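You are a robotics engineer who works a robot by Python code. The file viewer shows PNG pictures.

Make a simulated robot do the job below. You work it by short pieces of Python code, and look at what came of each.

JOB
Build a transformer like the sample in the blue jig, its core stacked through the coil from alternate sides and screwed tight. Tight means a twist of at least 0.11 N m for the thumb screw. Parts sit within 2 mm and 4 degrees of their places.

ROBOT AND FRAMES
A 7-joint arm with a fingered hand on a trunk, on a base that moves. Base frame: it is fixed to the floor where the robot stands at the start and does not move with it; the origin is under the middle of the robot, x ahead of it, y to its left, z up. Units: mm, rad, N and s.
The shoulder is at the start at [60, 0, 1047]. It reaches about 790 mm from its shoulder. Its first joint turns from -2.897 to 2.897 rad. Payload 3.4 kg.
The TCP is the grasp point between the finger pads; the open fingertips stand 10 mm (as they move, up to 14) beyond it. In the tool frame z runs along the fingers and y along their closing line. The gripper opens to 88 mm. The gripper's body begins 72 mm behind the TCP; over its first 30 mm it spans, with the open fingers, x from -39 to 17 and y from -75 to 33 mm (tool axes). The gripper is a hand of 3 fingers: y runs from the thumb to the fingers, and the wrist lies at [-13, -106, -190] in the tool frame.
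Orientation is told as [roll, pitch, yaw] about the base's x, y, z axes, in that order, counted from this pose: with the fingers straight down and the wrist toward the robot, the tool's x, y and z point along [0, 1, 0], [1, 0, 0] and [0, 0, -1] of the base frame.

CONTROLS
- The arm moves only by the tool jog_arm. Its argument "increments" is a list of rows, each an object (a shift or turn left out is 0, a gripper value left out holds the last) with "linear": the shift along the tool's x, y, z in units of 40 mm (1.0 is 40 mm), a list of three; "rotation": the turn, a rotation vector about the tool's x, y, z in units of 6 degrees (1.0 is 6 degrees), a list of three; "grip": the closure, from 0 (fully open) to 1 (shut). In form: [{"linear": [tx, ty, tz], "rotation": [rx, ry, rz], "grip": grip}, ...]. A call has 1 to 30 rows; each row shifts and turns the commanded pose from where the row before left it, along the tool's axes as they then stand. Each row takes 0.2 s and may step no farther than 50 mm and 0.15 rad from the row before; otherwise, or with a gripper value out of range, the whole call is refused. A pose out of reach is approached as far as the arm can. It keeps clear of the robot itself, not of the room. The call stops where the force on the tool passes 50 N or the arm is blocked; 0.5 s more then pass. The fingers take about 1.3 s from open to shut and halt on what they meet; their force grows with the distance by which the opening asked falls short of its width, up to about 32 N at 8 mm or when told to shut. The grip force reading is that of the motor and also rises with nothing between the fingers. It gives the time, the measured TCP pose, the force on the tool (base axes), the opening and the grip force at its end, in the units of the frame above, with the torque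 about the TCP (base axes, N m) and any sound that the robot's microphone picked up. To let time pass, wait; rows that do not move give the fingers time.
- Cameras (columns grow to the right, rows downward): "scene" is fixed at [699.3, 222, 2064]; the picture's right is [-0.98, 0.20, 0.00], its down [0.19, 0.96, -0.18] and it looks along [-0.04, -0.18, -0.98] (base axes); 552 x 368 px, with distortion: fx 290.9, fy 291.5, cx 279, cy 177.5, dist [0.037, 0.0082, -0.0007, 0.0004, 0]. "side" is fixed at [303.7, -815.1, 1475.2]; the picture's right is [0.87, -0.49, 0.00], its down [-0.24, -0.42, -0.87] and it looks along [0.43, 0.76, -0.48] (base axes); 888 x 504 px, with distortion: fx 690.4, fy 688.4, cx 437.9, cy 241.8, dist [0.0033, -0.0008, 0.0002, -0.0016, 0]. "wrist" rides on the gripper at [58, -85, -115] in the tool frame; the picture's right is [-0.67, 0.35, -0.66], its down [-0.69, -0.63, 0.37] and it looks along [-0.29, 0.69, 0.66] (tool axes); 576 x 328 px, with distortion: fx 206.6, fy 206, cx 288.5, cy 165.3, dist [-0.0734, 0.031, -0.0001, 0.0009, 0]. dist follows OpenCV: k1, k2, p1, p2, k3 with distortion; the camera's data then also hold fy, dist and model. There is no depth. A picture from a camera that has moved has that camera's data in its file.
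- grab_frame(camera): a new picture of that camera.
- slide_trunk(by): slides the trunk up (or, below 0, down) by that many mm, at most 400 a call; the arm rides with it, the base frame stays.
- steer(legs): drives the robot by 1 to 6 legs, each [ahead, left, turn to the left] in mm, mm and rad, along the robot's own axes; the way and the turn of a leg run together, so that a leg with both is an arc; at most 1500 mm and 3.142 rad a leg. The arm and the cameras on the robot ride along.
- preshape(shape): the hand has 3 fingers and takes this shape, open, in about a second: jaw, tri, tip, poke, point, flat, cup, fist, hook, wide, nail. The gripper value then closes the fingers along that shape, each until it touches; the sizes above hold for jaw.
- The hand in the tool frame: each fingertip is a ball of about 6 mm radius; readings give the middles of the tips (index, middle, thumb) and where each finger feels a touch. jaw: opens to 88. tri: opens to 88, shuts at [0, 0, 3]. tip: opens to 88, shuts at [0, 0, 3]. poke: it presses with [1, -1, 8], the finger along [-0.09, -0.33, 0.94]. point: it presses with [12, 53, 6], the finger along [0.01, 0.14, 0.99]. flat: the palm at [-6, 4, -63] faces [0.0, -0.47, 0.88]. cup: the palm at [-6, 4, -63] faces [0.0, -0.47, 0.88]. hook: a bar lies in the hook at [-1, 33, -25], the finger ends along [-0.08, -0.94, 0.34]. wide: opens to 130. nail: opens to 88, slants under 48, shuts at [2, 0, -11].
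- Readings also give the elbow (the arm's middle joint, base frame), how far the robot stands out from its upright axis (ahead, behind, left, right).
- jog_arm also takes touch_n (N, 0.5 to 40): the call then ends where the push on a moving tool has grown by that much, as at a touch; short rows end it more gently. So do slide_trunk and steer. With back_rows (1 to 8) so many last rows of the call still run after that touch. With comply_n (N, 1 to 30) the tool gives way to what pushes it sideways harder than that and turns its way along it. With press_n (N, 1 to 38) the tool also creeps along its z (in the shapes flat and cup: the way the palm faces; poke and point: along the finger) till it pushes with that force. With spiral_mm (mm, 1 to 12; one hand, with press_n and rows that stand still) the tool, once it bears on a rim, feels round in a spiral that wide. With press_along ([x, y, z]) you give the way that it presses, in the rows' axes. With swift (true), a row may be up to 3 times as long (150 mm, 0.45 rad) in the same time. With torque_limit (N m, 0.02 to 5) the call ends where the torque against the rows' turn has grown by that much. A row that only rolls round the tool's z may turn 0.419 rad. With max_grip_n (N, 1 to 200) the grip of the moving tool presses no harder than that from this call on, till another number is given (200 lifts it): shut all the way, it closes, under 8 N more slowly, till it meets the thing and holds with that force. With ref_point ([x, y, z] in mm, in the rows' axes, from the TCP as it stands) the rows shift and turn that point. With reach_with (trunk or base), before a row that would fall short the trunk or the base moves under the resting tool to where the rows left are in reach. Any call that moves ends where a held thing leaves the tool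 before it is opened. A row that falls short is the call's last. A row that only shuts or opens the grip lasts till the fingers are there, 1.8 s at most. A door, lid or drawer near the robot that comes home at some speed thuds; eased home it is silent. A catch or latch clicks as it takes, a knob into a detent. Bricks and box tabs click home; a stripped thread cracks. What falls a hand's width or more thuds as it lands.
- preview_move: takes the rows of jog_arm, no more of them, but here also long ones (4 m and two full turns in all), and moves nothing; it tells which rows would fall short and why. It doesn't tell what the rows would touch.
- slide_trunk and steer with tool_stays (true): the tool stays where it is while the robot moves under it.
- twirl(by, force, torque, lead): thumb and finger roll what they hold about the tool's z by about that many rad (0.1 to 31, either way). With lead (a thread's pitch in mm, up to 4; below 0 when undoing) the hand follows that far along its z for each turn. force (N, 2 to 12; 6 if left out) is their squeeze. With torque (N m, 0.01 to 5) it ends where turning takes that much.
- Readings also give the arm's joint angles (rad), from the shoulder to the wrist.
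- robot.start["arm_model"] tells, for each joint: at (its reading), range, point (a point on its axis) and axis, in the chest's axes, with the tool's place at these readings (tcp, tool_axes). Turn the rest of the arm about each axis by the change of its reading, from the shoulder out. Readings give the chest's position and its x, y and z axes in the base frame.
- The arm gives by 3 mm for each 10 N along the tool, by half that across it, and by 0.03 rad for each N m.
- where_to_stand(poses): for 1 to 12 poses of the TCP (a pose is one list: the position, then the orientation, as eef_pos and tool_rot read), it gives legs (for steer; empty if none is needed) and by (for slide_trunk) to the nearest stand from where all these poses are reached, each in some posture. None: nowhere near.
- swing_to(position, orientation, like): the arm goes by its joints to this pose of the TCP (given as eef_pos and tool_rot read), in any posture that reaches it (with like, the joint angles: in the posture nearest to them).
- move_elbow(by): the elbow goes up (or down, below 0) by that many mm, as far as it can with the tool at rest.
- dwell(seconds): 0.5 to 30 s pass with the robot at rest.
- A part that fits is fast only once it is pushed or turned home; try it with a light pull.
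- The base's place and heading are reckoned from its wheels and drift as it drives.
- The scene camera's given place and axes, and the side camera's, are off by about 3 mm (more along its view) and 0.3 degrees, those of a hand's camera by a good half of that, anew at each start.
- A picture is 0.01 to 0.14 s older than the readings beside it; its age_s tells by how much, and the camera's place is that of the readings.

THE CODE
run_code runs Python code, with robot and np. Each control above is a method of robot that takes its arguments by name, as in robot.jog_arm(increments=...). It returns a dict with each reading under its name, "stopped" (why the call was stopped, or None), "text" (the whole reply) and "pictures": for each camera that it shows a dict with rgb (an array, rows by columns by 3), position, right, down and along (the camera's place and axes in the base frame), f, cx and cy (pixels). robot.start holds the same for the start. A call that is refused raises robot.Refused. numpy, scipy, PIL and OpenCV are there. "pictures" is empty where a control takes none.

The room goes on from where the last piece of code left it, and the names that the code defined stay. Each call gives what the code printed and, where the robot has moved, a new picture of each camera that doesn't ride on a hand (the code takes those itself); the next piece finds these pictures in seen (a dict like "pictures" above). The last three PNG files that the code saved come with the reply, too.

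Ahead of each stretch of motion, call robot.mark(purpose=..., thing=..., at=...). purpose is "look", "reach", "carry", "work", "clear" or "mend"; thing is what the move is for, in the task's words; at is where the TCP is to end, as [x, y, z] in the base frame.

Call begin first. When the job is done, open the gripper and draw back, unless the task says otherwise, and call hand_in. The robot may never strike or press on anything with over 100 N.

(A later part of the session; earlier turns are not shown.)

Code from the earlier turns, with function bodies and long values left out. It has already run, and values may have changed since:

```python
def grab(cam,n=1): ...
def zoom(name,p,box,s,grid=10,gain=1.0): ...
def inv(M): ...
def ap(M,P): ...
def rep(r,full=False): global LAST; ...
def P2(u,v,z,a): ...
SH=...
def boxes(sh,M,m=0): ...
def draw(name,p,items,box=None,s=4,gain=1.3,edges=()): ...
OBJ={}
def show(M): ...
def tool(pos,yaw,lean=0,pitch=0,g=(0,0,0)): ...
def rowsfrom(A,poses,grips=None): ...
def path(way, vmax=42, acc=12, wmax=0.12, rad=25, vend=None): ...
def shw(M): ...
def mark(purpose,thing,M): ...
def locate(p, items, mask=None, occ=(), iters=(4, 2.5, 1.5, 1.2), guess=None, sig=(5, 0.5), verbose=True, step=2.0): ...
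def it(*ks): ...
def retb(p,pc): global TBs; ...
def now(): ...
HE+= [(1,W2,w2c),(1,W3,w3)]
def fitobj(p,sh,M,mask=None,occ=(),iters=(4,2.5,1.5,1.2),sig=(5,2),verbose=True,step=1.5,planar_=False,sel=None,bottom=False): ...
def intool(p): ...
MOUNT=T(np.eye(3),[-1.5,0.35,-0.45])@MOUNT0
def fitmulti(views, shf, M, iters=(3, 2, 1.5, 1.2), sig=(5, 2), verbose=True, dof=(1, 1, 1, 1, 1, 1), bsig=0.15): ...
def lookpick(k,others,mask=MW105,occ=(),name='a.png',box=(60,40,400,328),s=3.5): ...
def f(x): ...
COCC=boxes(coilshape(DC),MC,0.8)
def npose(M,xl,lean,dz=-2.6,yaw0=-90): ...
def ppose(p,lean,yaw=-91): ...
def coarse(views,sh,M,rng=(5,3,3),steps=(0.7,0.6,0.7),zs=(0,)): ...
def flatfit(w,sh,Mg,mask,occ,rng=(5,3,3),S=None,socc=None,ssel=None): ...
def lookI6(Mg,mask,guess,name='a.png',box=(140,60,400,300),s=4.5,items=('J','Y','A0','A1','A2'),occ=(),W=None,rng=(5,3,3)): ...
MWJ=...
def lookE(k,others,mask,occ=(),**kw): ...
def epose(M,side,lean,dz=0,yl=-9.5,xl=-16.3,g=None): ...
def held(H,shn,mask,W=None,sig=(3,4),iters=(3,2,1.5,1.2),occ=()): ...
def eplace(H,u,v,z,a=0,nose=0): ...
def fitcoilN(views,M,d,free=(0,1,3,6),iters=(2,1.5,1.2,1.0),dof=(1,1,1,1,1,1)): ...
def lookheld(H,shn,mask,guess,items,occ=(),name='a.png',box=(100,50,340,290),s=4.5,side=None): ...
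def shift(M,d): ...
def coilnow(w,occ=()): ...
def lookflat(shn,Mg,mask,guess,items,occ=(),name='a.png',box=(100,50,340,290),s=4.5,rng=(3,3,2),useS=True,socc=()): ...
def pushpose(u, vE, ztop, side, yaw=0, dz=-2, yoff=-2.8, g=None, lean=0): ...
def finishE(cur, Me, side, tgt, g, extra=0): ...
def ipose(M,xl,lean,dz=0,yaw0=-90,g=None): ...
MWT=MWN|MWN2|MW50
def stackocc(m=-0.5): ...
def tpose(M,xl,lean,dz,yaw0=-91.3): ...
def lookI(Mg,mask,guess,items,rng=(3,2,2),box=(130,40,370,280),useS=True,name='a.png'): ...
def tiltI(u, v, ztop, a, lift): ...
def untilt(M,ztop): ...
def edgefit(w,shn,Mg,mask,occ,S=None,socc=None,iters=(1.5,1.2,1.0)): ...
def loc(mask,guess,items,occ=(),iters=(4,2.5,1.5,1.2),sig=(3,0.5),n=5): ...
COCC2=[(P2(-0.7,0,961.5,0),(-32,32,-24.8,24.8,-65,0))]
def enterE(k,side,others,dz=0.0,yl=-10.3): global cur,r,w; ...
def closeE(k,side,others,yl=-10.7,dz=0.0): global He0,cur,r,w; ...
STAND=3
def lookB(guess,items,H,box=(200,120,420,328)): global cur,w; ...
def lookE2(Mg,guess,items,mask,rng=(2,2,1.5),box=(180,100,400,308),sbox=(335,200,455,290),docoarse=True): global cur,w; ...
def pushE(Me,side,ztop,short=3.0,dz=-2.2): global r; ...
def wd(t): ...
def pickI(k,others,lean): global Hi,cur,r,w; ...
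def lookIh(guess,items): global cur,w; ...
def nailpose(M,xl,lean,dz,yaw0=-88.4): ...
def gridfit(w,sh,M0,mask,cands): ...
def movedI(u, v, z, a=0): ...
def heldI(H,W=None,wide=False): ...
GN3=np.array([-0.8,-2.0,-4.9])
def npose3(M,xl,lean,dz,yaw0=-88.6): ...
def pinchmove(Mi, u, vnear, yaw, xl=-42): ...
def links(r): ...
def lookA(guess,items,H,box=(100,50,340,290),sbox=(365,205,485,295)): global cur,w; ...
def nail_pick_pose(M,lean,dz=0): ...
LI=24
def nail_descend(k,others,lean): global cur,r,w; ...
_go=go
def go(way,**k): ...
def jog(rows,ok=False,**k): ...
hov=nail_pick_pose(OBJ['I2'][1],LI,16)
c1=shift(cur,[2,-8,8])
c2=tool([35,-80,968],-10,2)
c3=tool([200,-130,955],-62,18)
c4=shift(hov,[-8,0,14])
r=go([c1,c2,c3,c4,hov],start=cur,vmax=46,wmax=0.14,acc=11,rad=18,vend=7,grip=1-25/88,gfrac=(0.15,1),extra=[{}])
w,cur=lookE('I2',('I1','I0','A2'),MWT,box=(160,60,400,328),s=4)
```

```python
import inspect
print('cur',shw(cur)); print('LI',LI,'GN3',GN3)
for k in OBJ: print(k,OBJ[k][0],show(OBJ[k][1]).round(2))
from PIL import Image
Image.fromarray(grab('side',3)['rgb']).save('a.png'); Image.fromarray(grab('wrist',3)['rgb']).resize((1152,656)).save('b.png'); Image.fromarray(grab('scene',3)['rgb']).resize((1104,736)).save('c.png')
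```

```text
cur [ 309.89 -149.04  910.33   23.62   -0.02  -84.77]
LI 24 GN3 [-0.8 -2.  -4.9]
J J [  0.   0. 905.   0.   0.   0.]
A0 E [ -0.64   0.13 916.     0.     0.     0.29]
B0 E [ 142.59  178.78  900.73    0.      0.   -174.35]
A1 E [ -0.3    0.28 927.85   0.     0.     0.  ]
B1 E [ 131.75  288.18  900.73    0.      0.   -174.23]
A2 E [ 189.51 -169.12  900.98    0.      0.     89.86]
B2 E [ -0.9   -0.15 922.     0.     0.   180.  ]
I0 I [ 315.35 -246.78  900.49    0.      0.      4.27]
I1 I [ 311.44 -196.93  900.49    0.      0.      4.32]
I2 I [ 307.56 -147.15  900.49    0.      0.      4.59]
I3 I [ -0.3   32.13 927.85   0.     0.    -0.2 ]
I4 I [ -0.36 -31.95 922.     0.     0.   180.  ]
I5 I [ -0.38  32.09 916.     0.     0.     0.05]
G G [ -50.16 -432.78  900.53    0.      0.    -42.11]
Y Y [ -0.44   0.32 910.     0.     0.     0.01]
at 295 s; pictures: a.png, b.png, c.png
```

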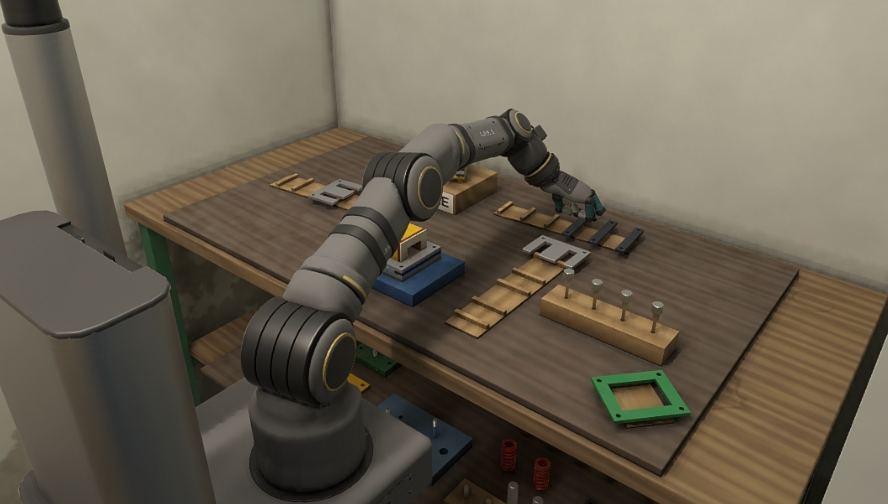

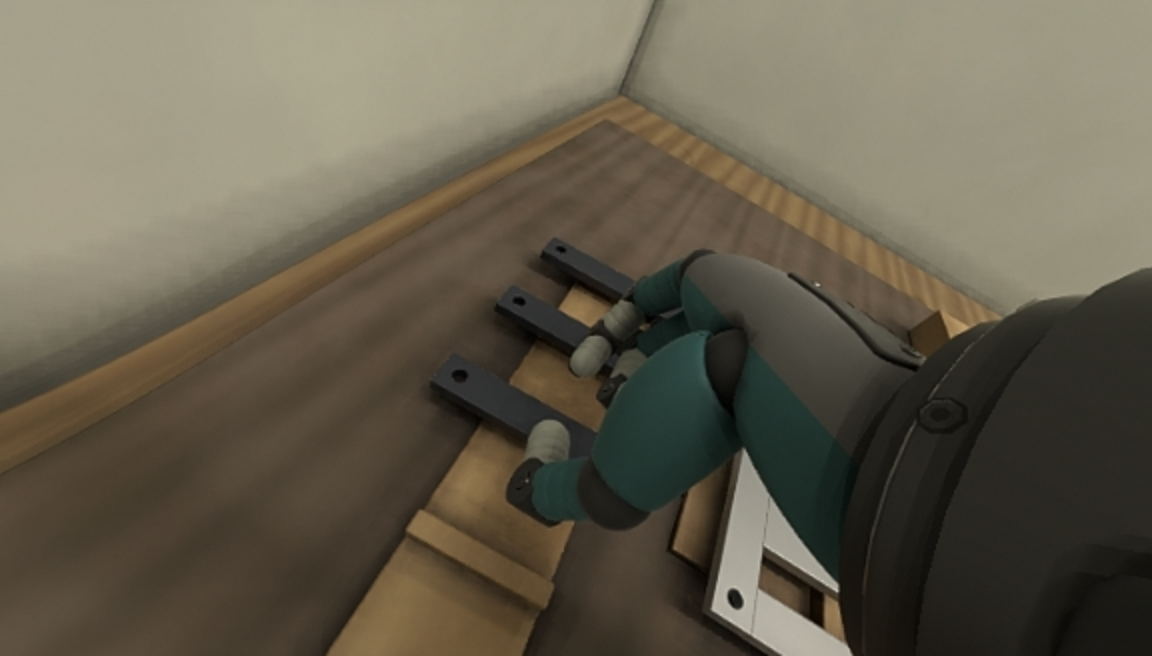

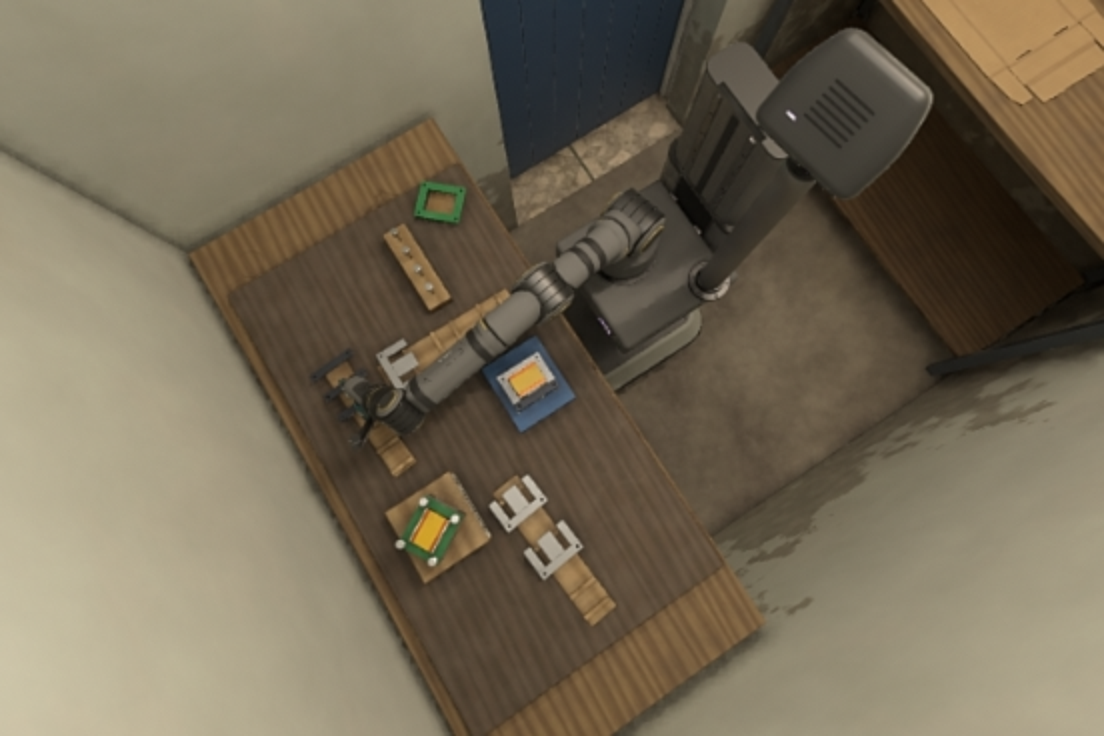

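```python
mark('reach','I plate',nail_pick_pose(OBJ['I2'][1],LI))
w,cur=lookE('I2',('I1','I0','A2'),MWT,box=(190,110,350,270),s=6)
gp=nail_descend('I2',('I1','I0','A2'),LI)
D=inv(OBJ['I2'][1])@cur; print(ap(D,np.array(r['fingertips'])))
```

```text
locate n 233 mad 0.107 bias [-0.04  0.09] dpos [ 0.4   0.11 -0.11] drot [-0.07  0.24  0.03]
fit n 63 mad 0.073 bias [-0.07  0.02] sd [   0.12    0.1  1000.    570.    570.      0.22]
I2 moved [-0.08 -0.02  0.    0.    0.   -0.04] tcp [ 309.78 -149.09  910.31   23.72    0.01  -84.74]
t 296.6 pos [1068.2, 34.4, 893.2] rot [0.423, -0.002, -1.094] F [-0.4, -0.1, 0.5] M [0.03, 0.03, 0.0] w 23.6 gf 0.1 stop None
   joints allow a turn about the tool's z of [0.175, -2.793]
locate n 202 mad 0.101 bias [-0.04  0.07] dpos [-0.91 -0.47 -0.74] drot [-0.08  0.28  0.22]
fit n 60 mad 0.062 bias [-0.07  0.02] sd [   0.11    0.11 1000.    570.    570.      0.23]
I2 moved [-0.01 -0.02  0.    0.    0.   -0.01] tcp [ 310.19 -148.56  894.63   23.98   -0.06  -84.  ]
corr [-0.05 -0.7  -0.81]
[[  0.63 -19.61   4.03]
 [-19.37   1.31  27.09]
 [ -1.74  17.94   4.45]]
at 297 s; pictures: scene, side, a.png
```

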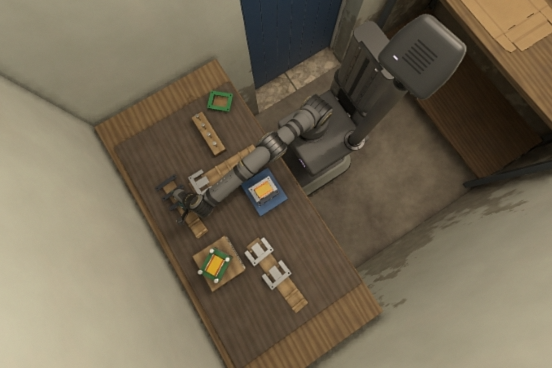

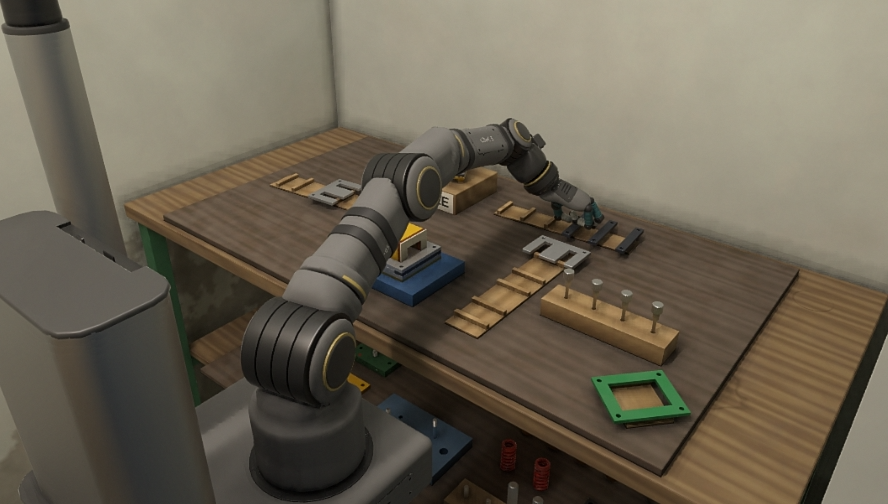

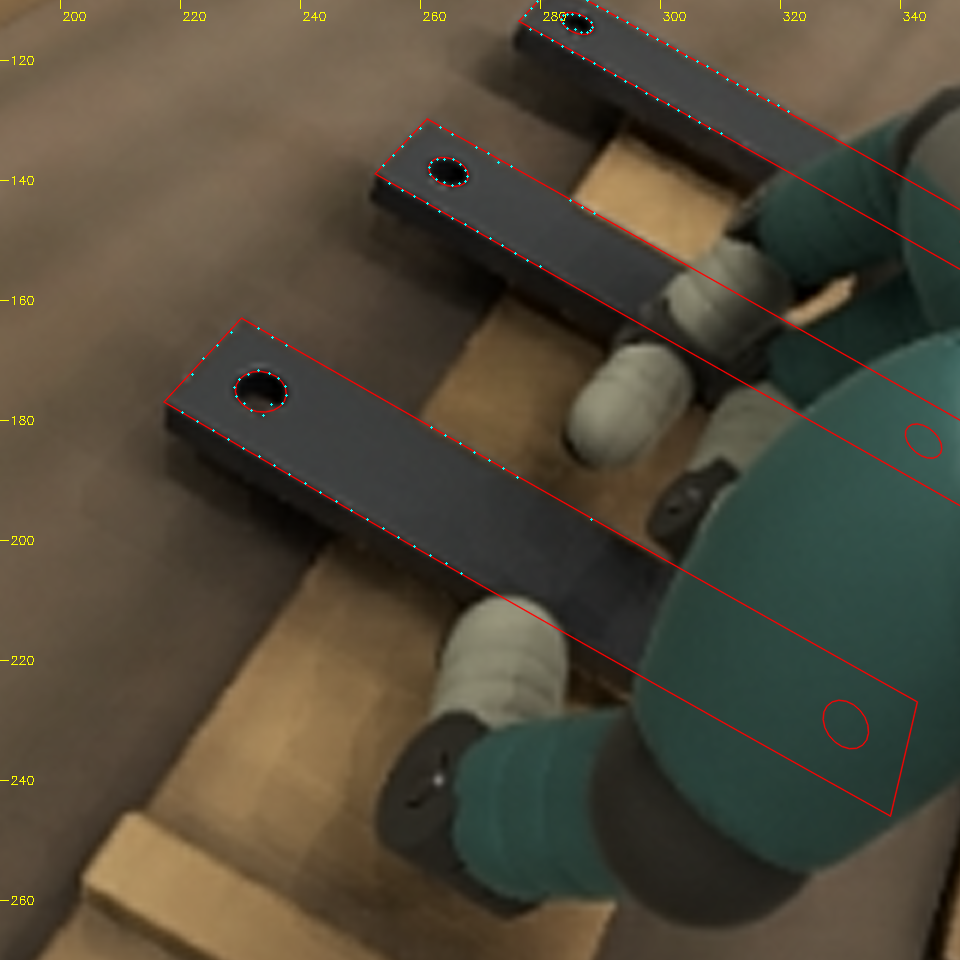

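```python
r=robot.jog_arm(increments=rowsfrom(cur,[gp])+[{},{'grip':1},{},{},{}],max_grip_n=6); rep(r)
Wg=grab('wrist',5)
w,Es=locate(Wg,it('I1','I0','A2'),MWT,occ=COCC+boxes(SH['I'],OBJ['I2'][1],2),guess=gp@MOUNT,sig=(1.5,0.4),iters=(2.5,1.5,1.2)); cur=retb(Wg,w); print('tcp',shw(cur), 'gp',shw(gp))
Hi0=inv(cur)@OBJ['I2'][1]
Hi,E,W=heldI(Hi0,Wg)
print(show(cur@Hi))
draw('a.png',intool(W),[(SH['I'],Hi)],(190,110,350,270),6,edges=E)
```

```text
t 299.3 pos [1068.1, 32.9, 893.3] rot [0.428, 0.004, -1.104] F [-1.3, 0.2, 2.6] M [-0.02, -0.01, 0.0] w 10.1 gf 6.0 stop None
   mean force [-0.21, 0.57, 0.8]
   touch [[-0.1, 4.7, -6.7], None, [-0.5, -11.1, -6.5]]
   joints allow a turn about the tool's z of [0.175, -2.793]
locate n 158 mad 0.109 bias [-0.04  0.06] dpos [ 0.47 -1.23  0.79] drot [ 0.39 -0.06 -0.18]
tcp [ 310.49 -149.62  894.04   24.1     0.38  -84.64] gp [ 310.14 -149.26  893.82   24.      0.    -84.46]
fitmulti [(63, 0.082)] bias [-0.08  0.01]
slip [ 0.65 -0.31 -1.   -0.59  0.02  0.64] H [  0.28  -2.4   -5.84 178.94 -24.12   0.21]
[ 308.15 -147.46  899.5    -0.59    0.02    5.17]
at 299 s; pictures: scene, side, a.png
```

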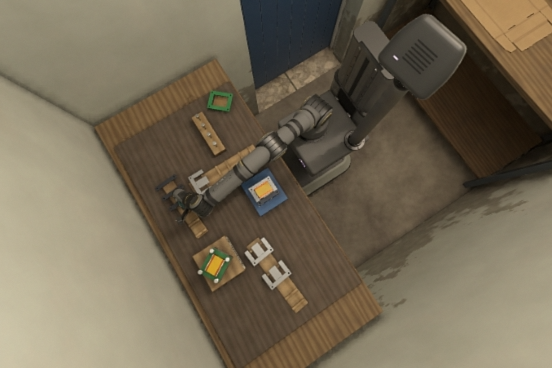

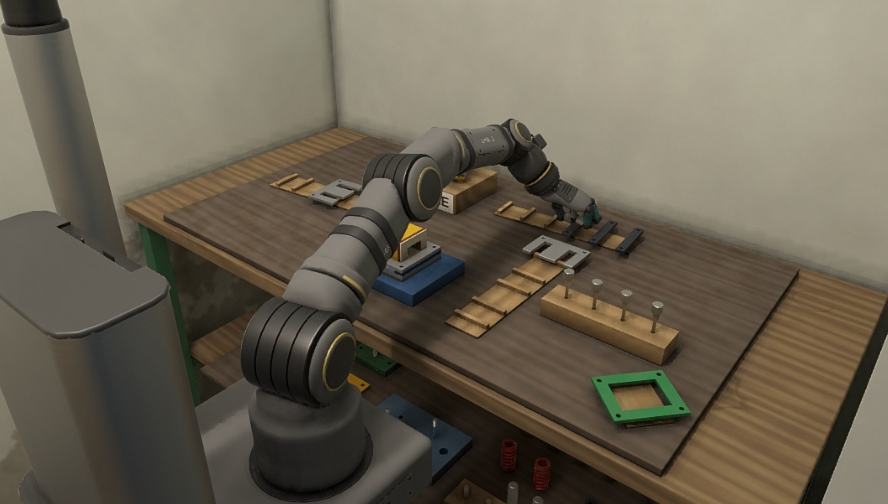

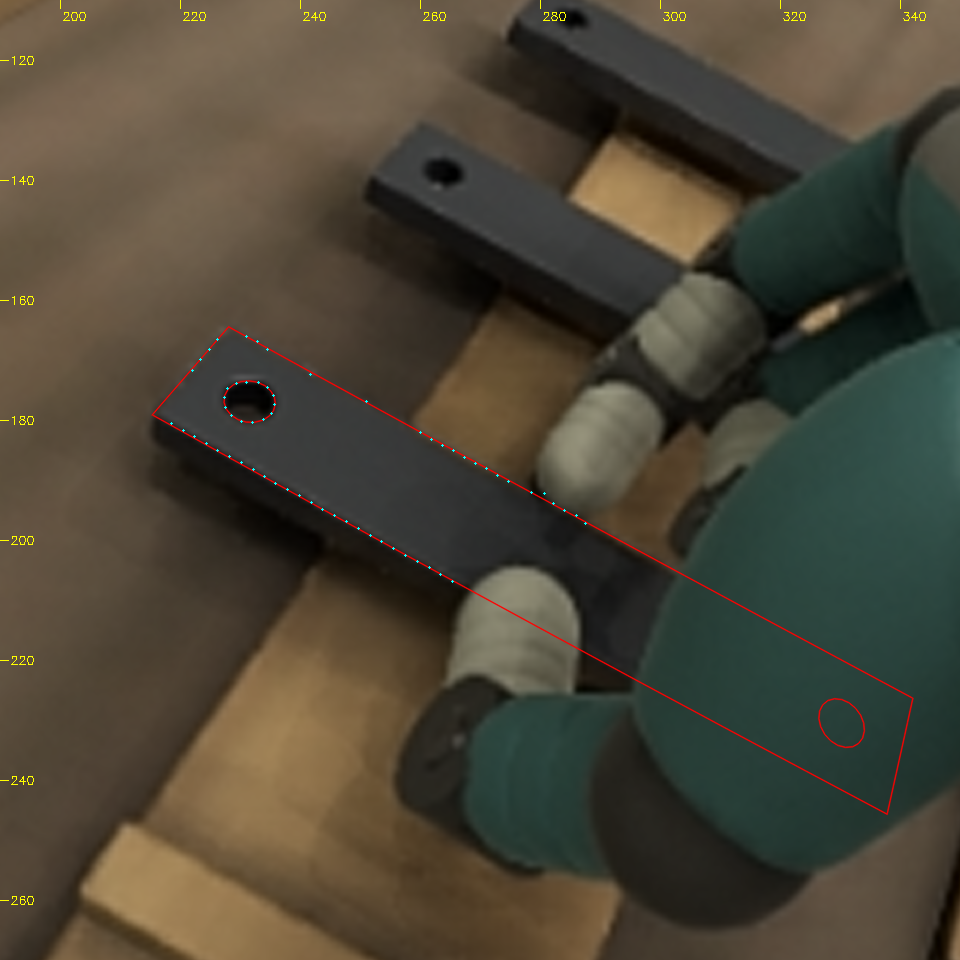

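```python
mark('carry','I plate',P2(42,-35,930,0))
up=shift(cur,[0,0,10])
r=go([up],start=cur,vmax=5,acc=2,extra=[{}]); cur=up
Hi,E,W=heldI(Hi,wide=True)
print(show(cur@Hi))
draw('a.png',intool(W),[(SH['I'],Hi)],(190,110,350,270),6,edges=E)
MIc=cur@Hi; CIc=cur
for p in [(250,-120,925,50),(150,-85,938,115),(65,-62,943,170),(42,-37,941,180),(39.5,-33,934.8,180.9)]:
    t=movedI(*p); print(p,shw(t),wd(t))
```

```text
t 300.6 pos [1067.9, 32.4, 902.2] rot [0.428, 0.004, -1.104] F [-1.8, 0.1, -0.6] M [0.02, 0.01, 0.05] w 10.0 gf 5.8 stop None
   touch [[-0.7, 5.2, -5.5], None, [-2.0, -11.2, -6.2]]
   joints allow a turn about the tool's z of [0.0, -2.793]
  now [ 310.08 -149.16  903.51   24.49    0.3   -84.69] err [-0.41  0.46 -0.52] q [-0.25  1.04 -0.22  0.75 -0.55  1.08  1.99] tips [[1.8, 8.9, -9.7], [-7.8, -2.7, -49.4], [1.9, -15.9, -10.9]]
fitmulti [(64, 0.068)] bias [0.05 0.  ]
slip [ 0.09 -0.48 -0.82  0.65  0.98 -1.21] H [  0.03  -1.91  -5.06 179.03 -25.07   1.56]
[ 308.29 -147.93  908.69    0.06    0.99    3.95]
(250, -120, 925, 50) [ 252.74 -119.58  920.35   24.1     0.38  -38.59] 457.39460120315124
(150, -85, 938, 115) [150.78 -82.34 933.35  24.1    0.38  26.41] 447.28940655927636
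(65, -62, 943, 170) [ 63.27 -59.84 938.35  24.1    0.38  81.41] 482.8884983116028
(42, -37, 941, 180) [ 39.92 -35.17 936.35  24.1    0.38  91.41] 477.0857759693878
(39.5, -33, 934.8, 180.9) [ 37.39 -31.2  930.15  24.1    0.38  92.31] 474.8669234276192
at 301 s; pictures: scene, side, a.png
```

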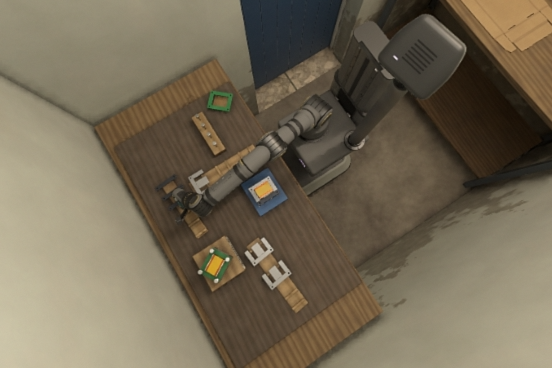

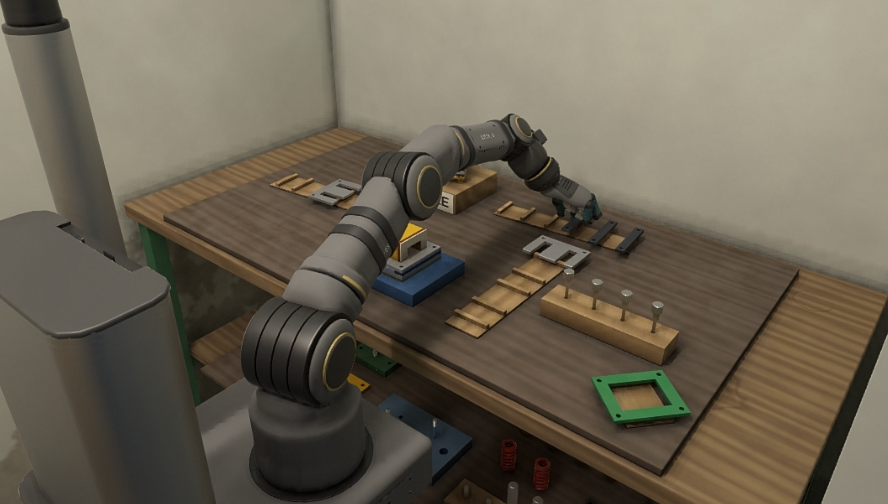

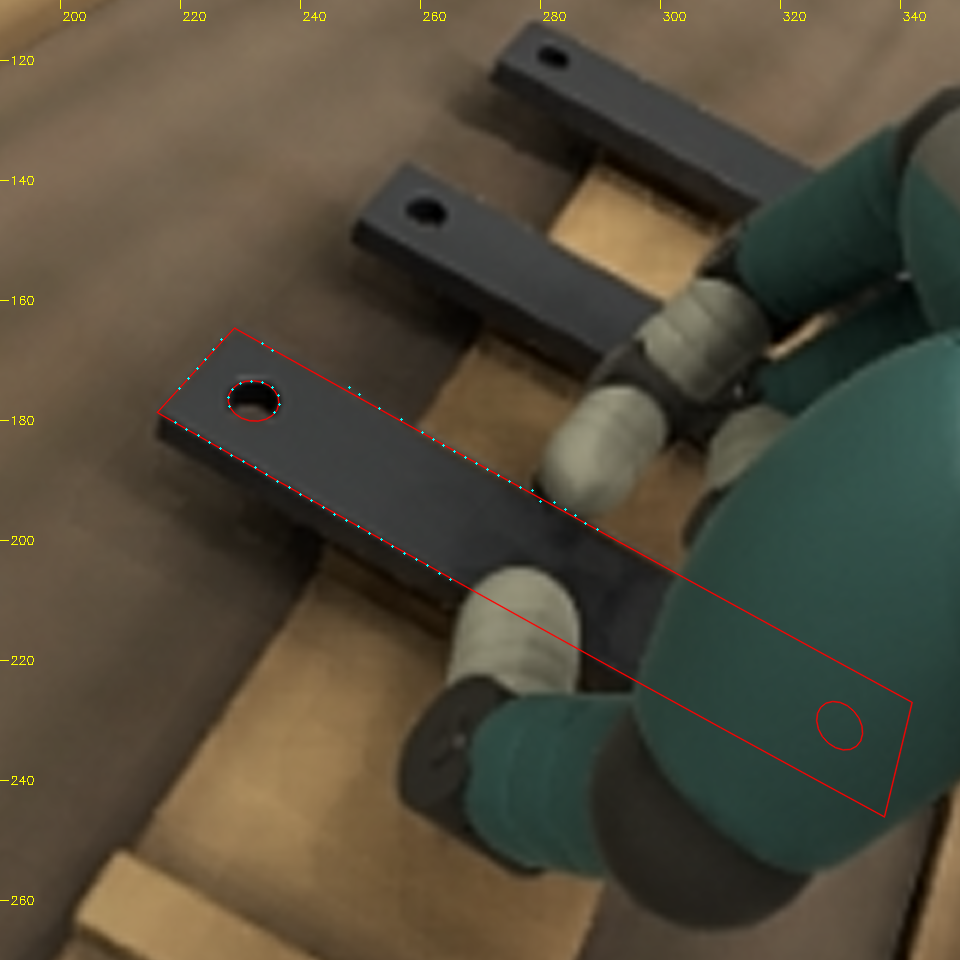

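```python
way=[movedI(*p) for p in [(300,-146,917,8),(250,-120,925,50),(150,-85,938,115),(68,-60,942,170),(42,-37,940,180)]]
ps=path([cur]+way,vmax=22,acc=4,vend=3); rows=rowsfrom(cur,ps); print(len(rows))
pv=robot.preview_move(increments=rowsfrom(cur,ps[::2]+[ps[-1]]))['text']; print(pv)
```

```text
32
every row is in reach
fingertips at the last pose, as now bent (base frame): [[773.0, 49.0, 942.0], [799.0, 49.0, 974.0], [783.0, 27.0, 943.0]]
at 301 s; pictures: scene, side
```

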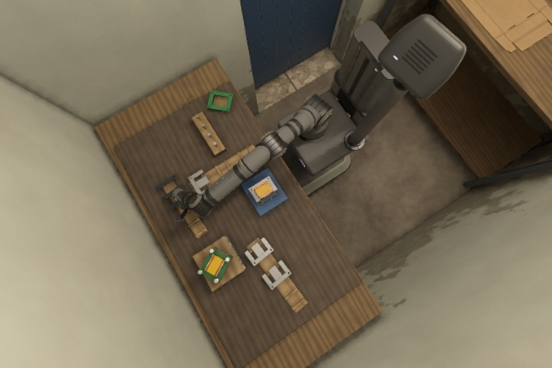

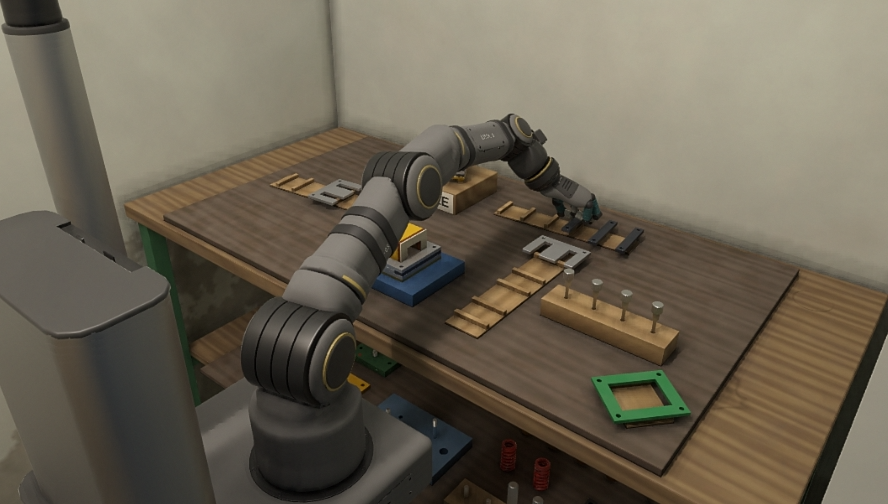

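```python
ps=path([cur]+way,vmax=24,acc=4.5,vend=3.2,wmax=0.132); rows=rowsfrom(cur,ps); print(len(rows))
assert len(rows)<=30
r=jog(rows); cur=way[-1]
W=grab('wrist',6)
Hi,E,W=heldI(Hi,W,wide=True)
w,Es=locate(W,it('J','A1','I3'),MWT,occ=COCC2+stackocc()+boxes(SH['I'],cur@Hi,2),guess=cur@MOUNT,sig=(3,0.5),iters=(5,3,2,1.5,1.2)); c=retb(W,w); HE.append((STAND,W,w)); print('tcp',shw(c),'cmd',shw(cur)); print('I',show(c@Hi))
draw('a.png',w,it('J','A1','I3')+[(SH['I'],c@Hi)],(130,60,400,328),4,edges=Es+E)
```

```text
30
t 307.0 pos [774.1, 40.4, 930.9] rot [0.41, 0.01, 1.967] F [-0.5, 0.5, 0.6] M [-0.01, 0.01, 0.01] w 9.3 gf 6.3 stop None
   touch [[-1.0, 5.5, -4.8], None, [-1.9, -10.9, -5.8]]
   joints allow a turn about the tool's z of [3.316, -0.698]
fitmulti [(76, 0.075)] bias [ 0.01 -0.19]
slip [-0.14  0.25 -1.21 -2.82  3.97  7.05] H [ -0.6   -2.16  -4.02 179.59 -28.95  -6.4 ]
locate n 149 mad 0.215 bias [-0.06 -0.03] dpos [ 2.27 -0.55 -5.22] drot [1.03 0.18 0.22]
tcp [ 41.47 -33.39 931.66  24.25  -0.65  91.63] cmd [ 39.92 -35.17 935.35  24.1    0.38  91.41]
I [  43.73  -35.53  935.05   -3.69    4.89 -172.81]
at 307 s; pictures: scene, side, a.png
```

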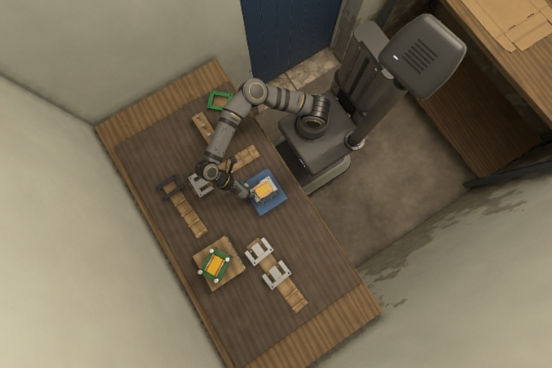

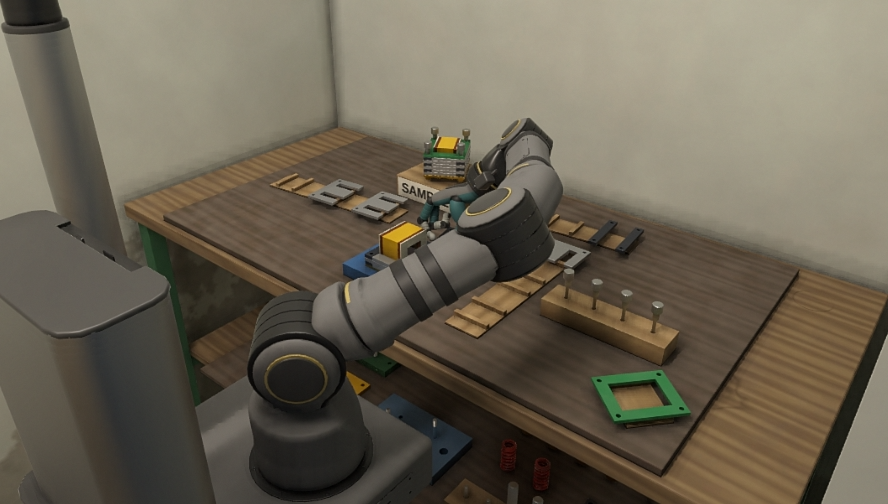

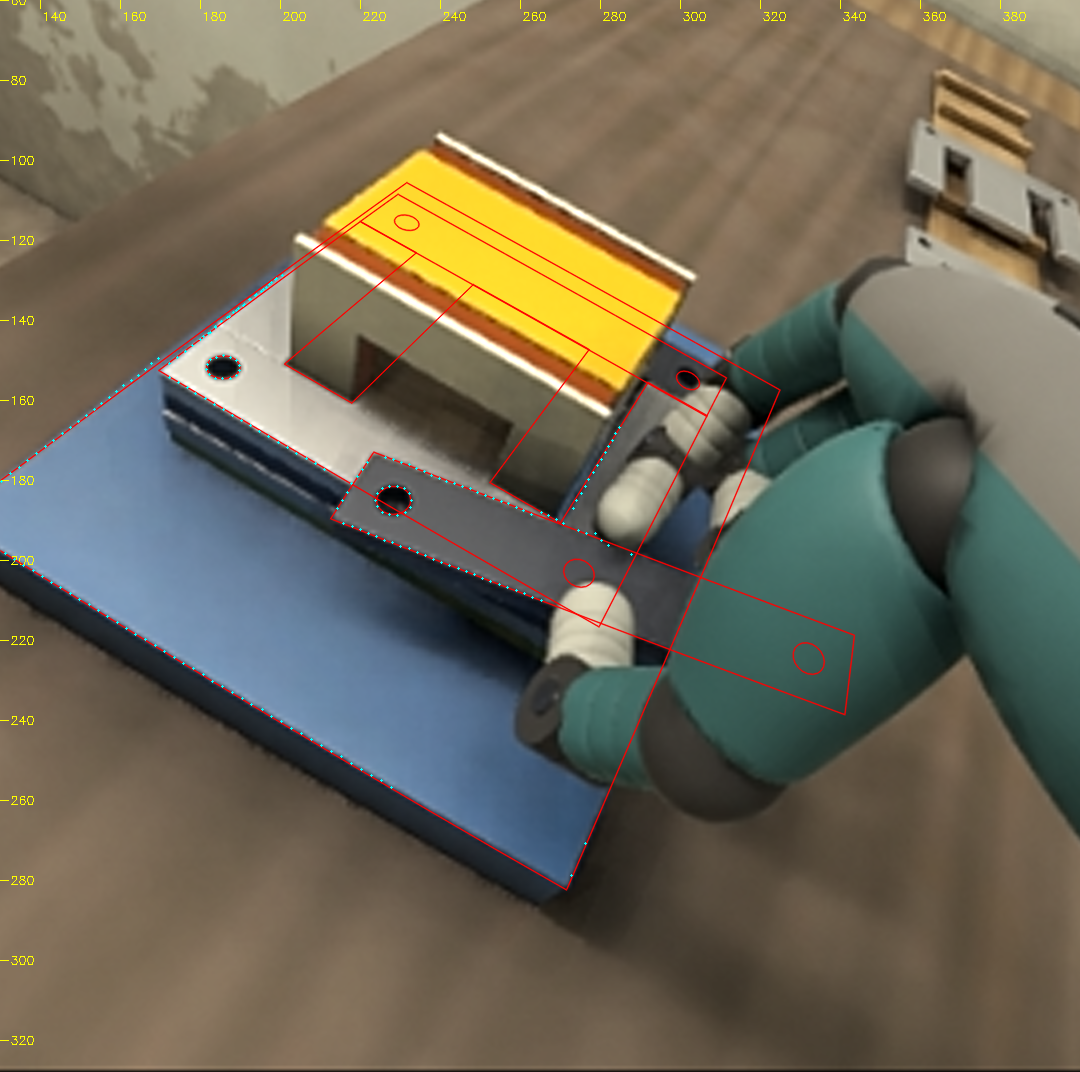

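```python
W=grab('wrist',10)
w,Es=locate(W,it('J','A1','I3'),MWT,occ=COCC2+stackocc()+boxes(SH['I'],c@Hi,2),guess=c@MOUNT,sig=(3,0.5),iters=(2,1.5,1.2)); c=retb(W,w); print('tcp',shw(c))
for sig in [(1,3),(3,8)]:
    H2,E=fitmulti([(intool(W),MWT,(),1,None)],SH['I'],Hi,iters=(1.5,1.2,1,1),sig=sig)
    M=c@H2; print(show(M)); print(ap(M,np.array([[48,8,-6],[48,-8,-6],[-48,8,-6],[-48,-8,-6]])))
Ma,Ea=fitobj(w,SH['E'],OBJ['A1'][1],MWT,occ=COCC2+boxes(SH['I'],c@Hi,2),planar_=True,iters=(1.5,1.2)); print('A1',show(Ma))
zoom('a.png',w,(160,130,310,260),8,gain=1.8)
S=grab('side',6); zoom('b.png',S,(340,190,470,290),8)
print(r['touch'],r['fingertips'])
```

```text
locate n 152 mad 0.23 bias [-0.05 -0.04] dpos [-0.04 -0.2  -0.13] drot [ 0.08 -0.   -0.  ]
tcp [ 41.43 -33.41 931.64  24.24  -0.73  91.62]
fitmulti [(73, 0.088)] bias [-0.03 -0.17]
[  43.93  -35.58  934.98   -3.45    3.83 -172.28]
[[ -2.07 -49.51 925.32]
 [ -4.28 -33.69 926.28]
 [ 92.85 -36.64 931.73]
 [ 90.64 -20.82 932.69]]
fitmulti [(74, 0.091)] bias [-0.04 -0.16]
[  44.01  -35.59  935.04   -3.36    3.59 -172.1 ]
[[ -1.99 -49.68 925.59]
 [ -4.25 -33.87 926.52]
 [ 92.91 -36.51 931.59]
 [ 90.65 -20.69 932.53]]
fit n 83 mad 0.103 bias [ 0.09 -0.  ] sd [   0.09    0.11 1000.    570.    570.      0.17]
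A1 [ -0.23   0.2  927.85   0.     0.     0.1 ]
[[-1.0, 5.5, -4.8], None, [-1.9, -10.9, -5.8]] [[3.3, 9.3, -10.1], [-7.8, -2.7, -49.4], [0.4, -13.8, -11.6]]
at 307 s; pictures: a.png, b.png
```

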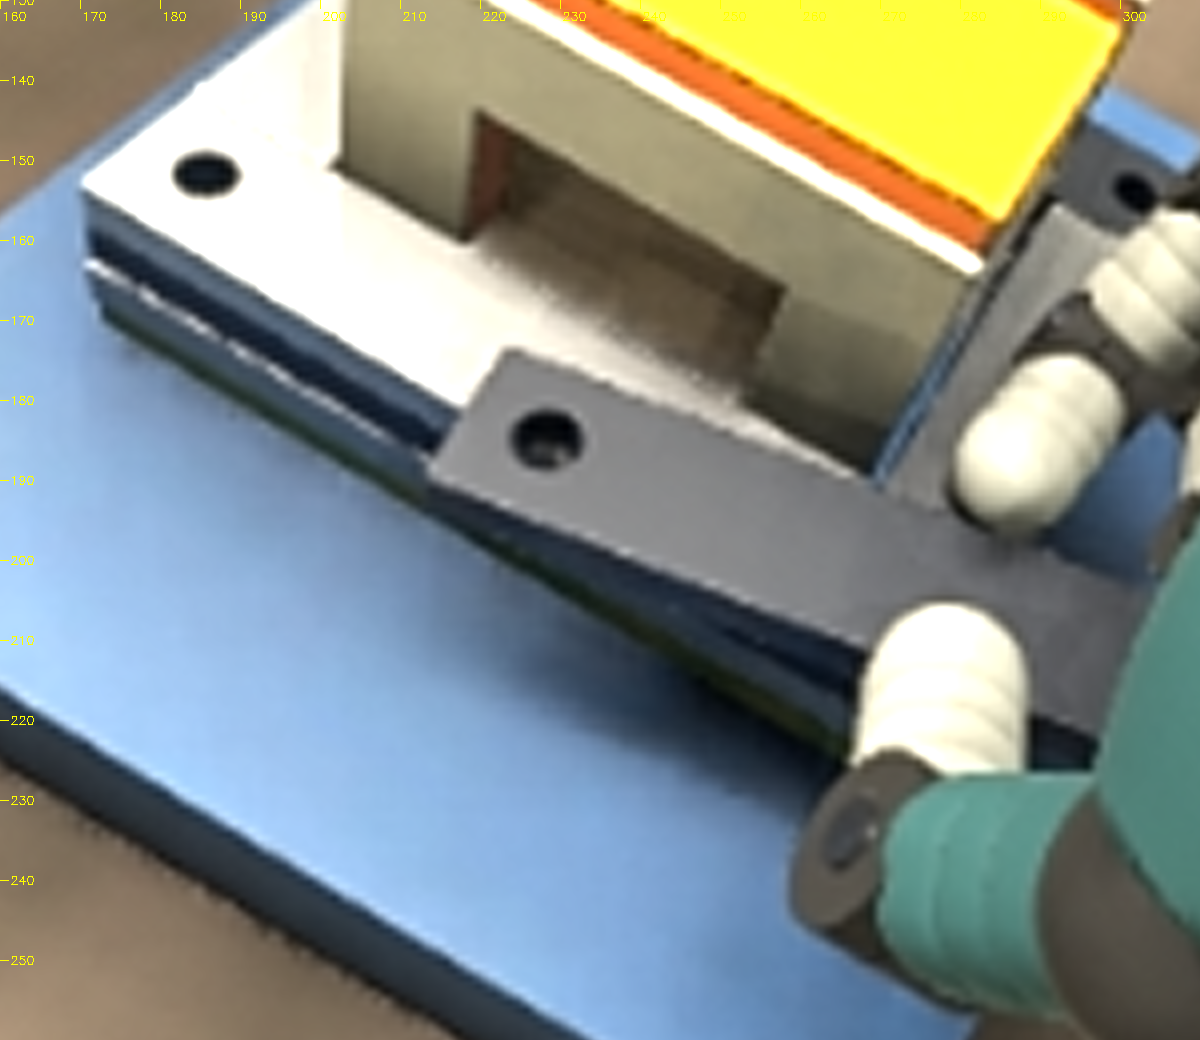

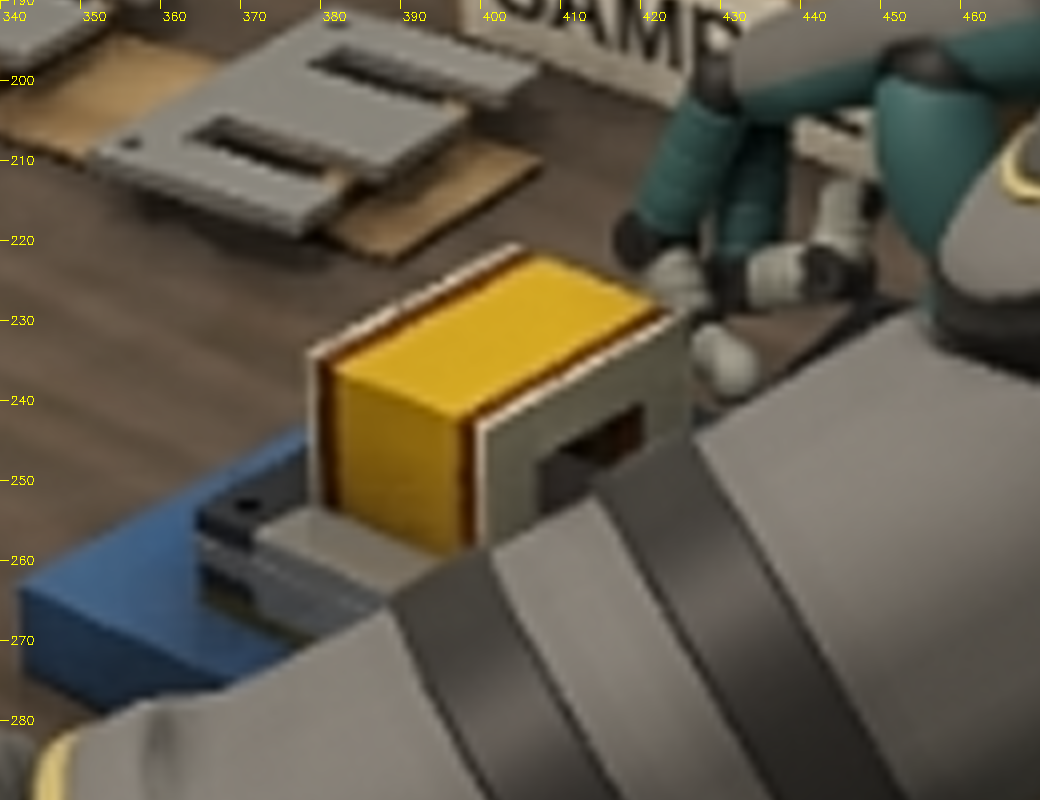

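```python
cur=c; Hi=H2; MIc=cur@Hi; CIc=cur
way=[movedI(43.5,-35.3,938.3,186.5),movedI(40,-33.6,938.3,181),movedI(39.5,-33.3,936.0,180.7)]
r=go(way,start=cur,vmax=4,acc=2,wmax=0.04,rad=2,extra=[{}]); cur=way[-1]
W=grab('wrist',8)
Hi,E,W=heldI(Hi,W,wide=True)
w,Es=locate(W,it('J','A1','I3'),MWT,occ=COCC2+stackocc()+boxes(SH['I'],cur@Hi,2),guess=cur@MOUNT,sig=(3,0.5),iters=(3,2,1.5,1.2)); c=retb(W,w); HE.append((STAND,W,w)); print('tcp',shw(c),'cmd',shw(cur)); print('I',show(c@Hi))
draw('a.png',w,it('J','A1','I3')+[(SH['I'],c@Hi)],(130,60,400,328),4,edges=Es+E)
```

```text
t 308.5 pos [770.1, 41.5, 933.6] rot [0.409, 0.012, 1.845] F [-0.2, 0.9, -0.7] M [-0.02, 0.02, -0.01] w 9.3 gf 5.9 stop None
   touch [[-0.9, 5.1, -5.0], None, [-1.5, -10.9, -5.1]]
   joints allow a turn about the tool's z of [3.142, -0.873]
  now [ 36.19 -31.13 932.62  23.41   0.85  84.59] err [-1.03 -0.32  0.01] q [ 0.87  1.05  1.42  1.54 -0.3   1.34 -0.86] tips [[3.3, 9.3, -10.1], [-7.8, -2.7, -49.4], [1.5, -15.3, -10.9]]
fitmulti [(75, 0.06)] bias [-0.04 -0.11]
slip [ 0.94 -0.29 -0.19  1.74  0.22 -5.48] H [ -0.11  -2.01  -3.55 179.17 -27.69  -0.93]
locate n 185 mad 0.065 bias [-0.08 -0.01] dpos [-3.04  3.9   3.73] drot [-1.69 -0.93 -0.35]
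tcp [ 36.78 -30.8  934.09  23.15   0.86  84.07] cmd [ 37.22 -30.81 932.61  24.24  -0.73  84.42]
I [ 38.07 -32.91 937.34  -0.34   4.54 174.96]
at 309 s; pictures: scene, side, a.png
```

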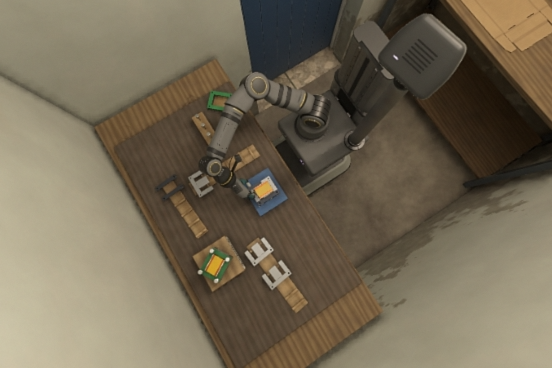

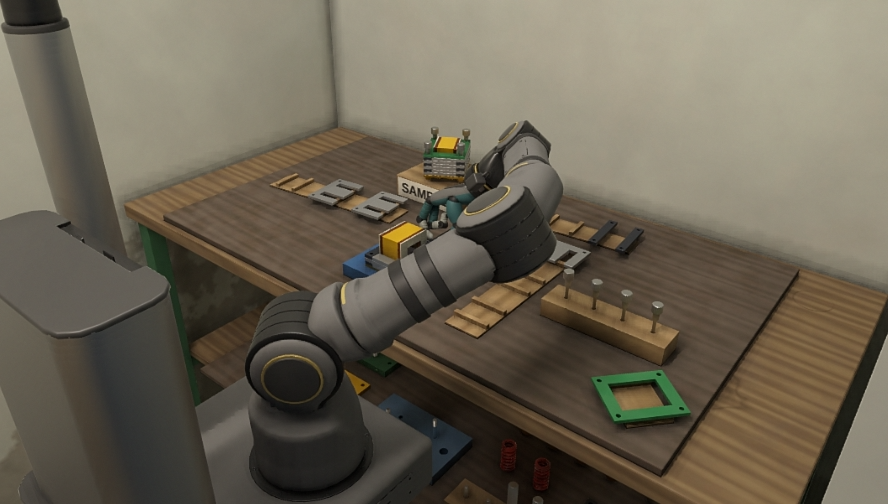

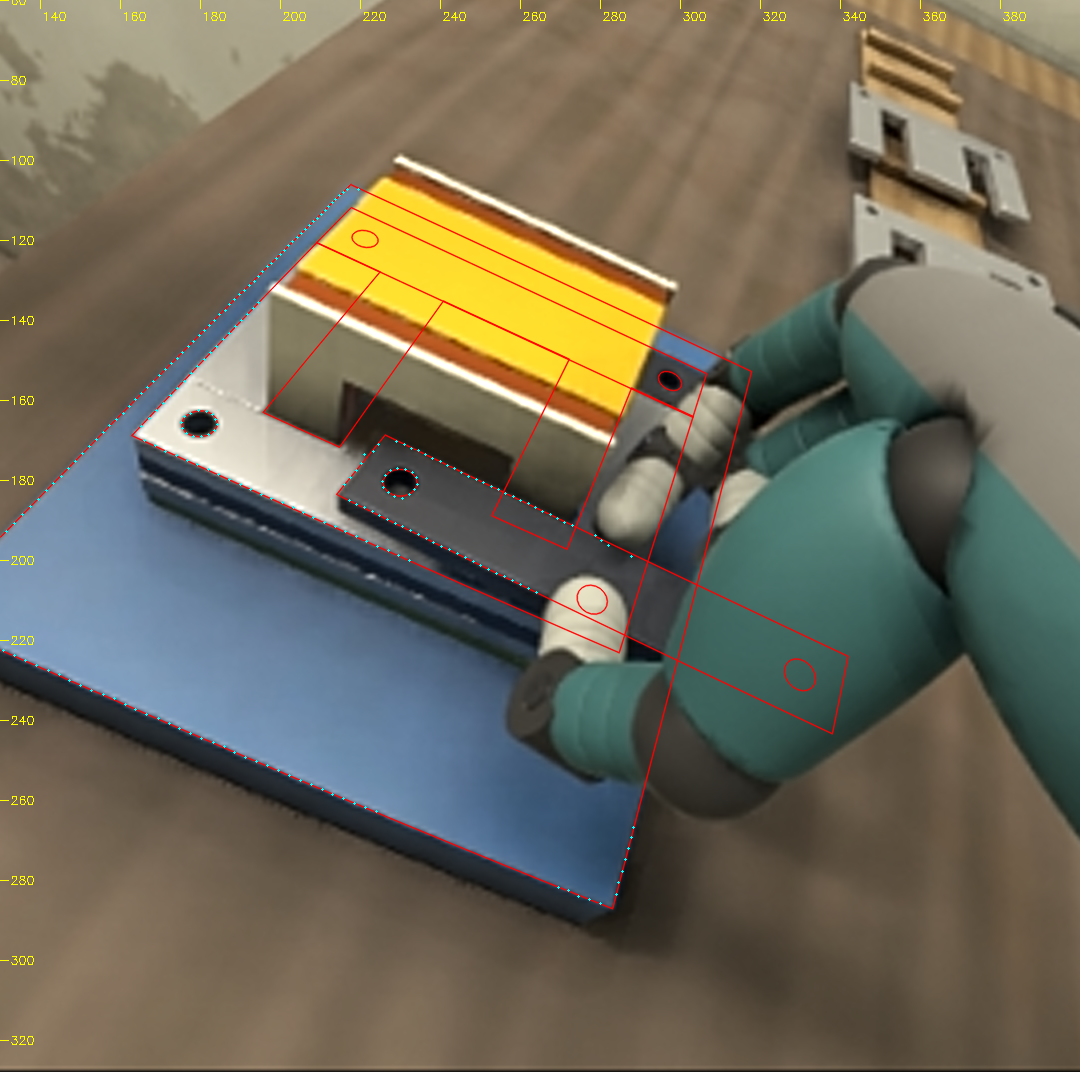

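```python
cur=c; MIc=cur@Hi; CIc=cur
way=[movedI(39.3,-33.5,937.5,181.5),movedI(39.3,-33.5,934.6,181.5)]
r=go(way,start=cur,vmax=3,acc=1.5,wmax=0.04,rad=1,extra=[{}]); cur=way[-1]
W=grab('wrist',8)
Hi,E,W=heldI(Hi,W,wide=True)
w,Es=locate(W,it('J','A1','I3'),MWT,occ=COCC2+stackocc()+boxes(SH['I'],cur@Hi,2),guess=cur@MOUNT,sig=(3,0.5),iters=(3,2,1.5,1.2)); c=retb(W,w); HE.append((STAND,W,w)); print('tcp',shw(c),'cmd',shw(cur)); print('I',show(c@Hi))
draw('a.png',w,it('J','A1','I3')+[(SH['I'],c@Hi)],(150,110,360,280),5.5,edges=Es+E)
```

```text
t 310.1 pos [771.1, 40.2, 929.8] rot [0.411, 0.014, 1.955] F [0.0, 0.9, -0.9] M [-0.01, 0.02, 0.01] w 9.3 gf 5.4 stop None
   touch [[-0.8, 4.7, -4.7], None, [-2.0, -11.5, -4.9]]
   joints allow a turn about the tool's z of [3.316, -0.873]
  now [ 38.92 -31.26 931.36  23.45   0.86  90.38] err [1.14 0.29 0.01] q [ 0.8   1.08  1.4   1.47 -0.32  1.43 -0.93] tips [[3.3, 9.3, -10.1], [-7.8, -2.7, -49.4], [1.5, -15.3, -10.9]]
fitmulti [(74, 0.072)] bias [-0.06 -0.06]
slip [ 0.12 -0.31 -0.43 -0.3  -2.6  -0.05] H [ -0.2   -1.69  -3.12 178.86 -25.09  -0.92]
locate n 149 mad 0.171 bias [-0.04 -0.05] dpos [ 3.95 -3.59 -3.56] drot [1.48 1.19 0.25]
tcp [ 38.68 -31.8  929.88  24.32  -0.63  90.86] cmd [ 37.78 -31.55 931.35  23.15   0.86  90.6 ]
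I [  40.17  -33.5   932.62   -2.15    0.78 -178.32]
at 310 s; pictures: scene, side, a.png
```

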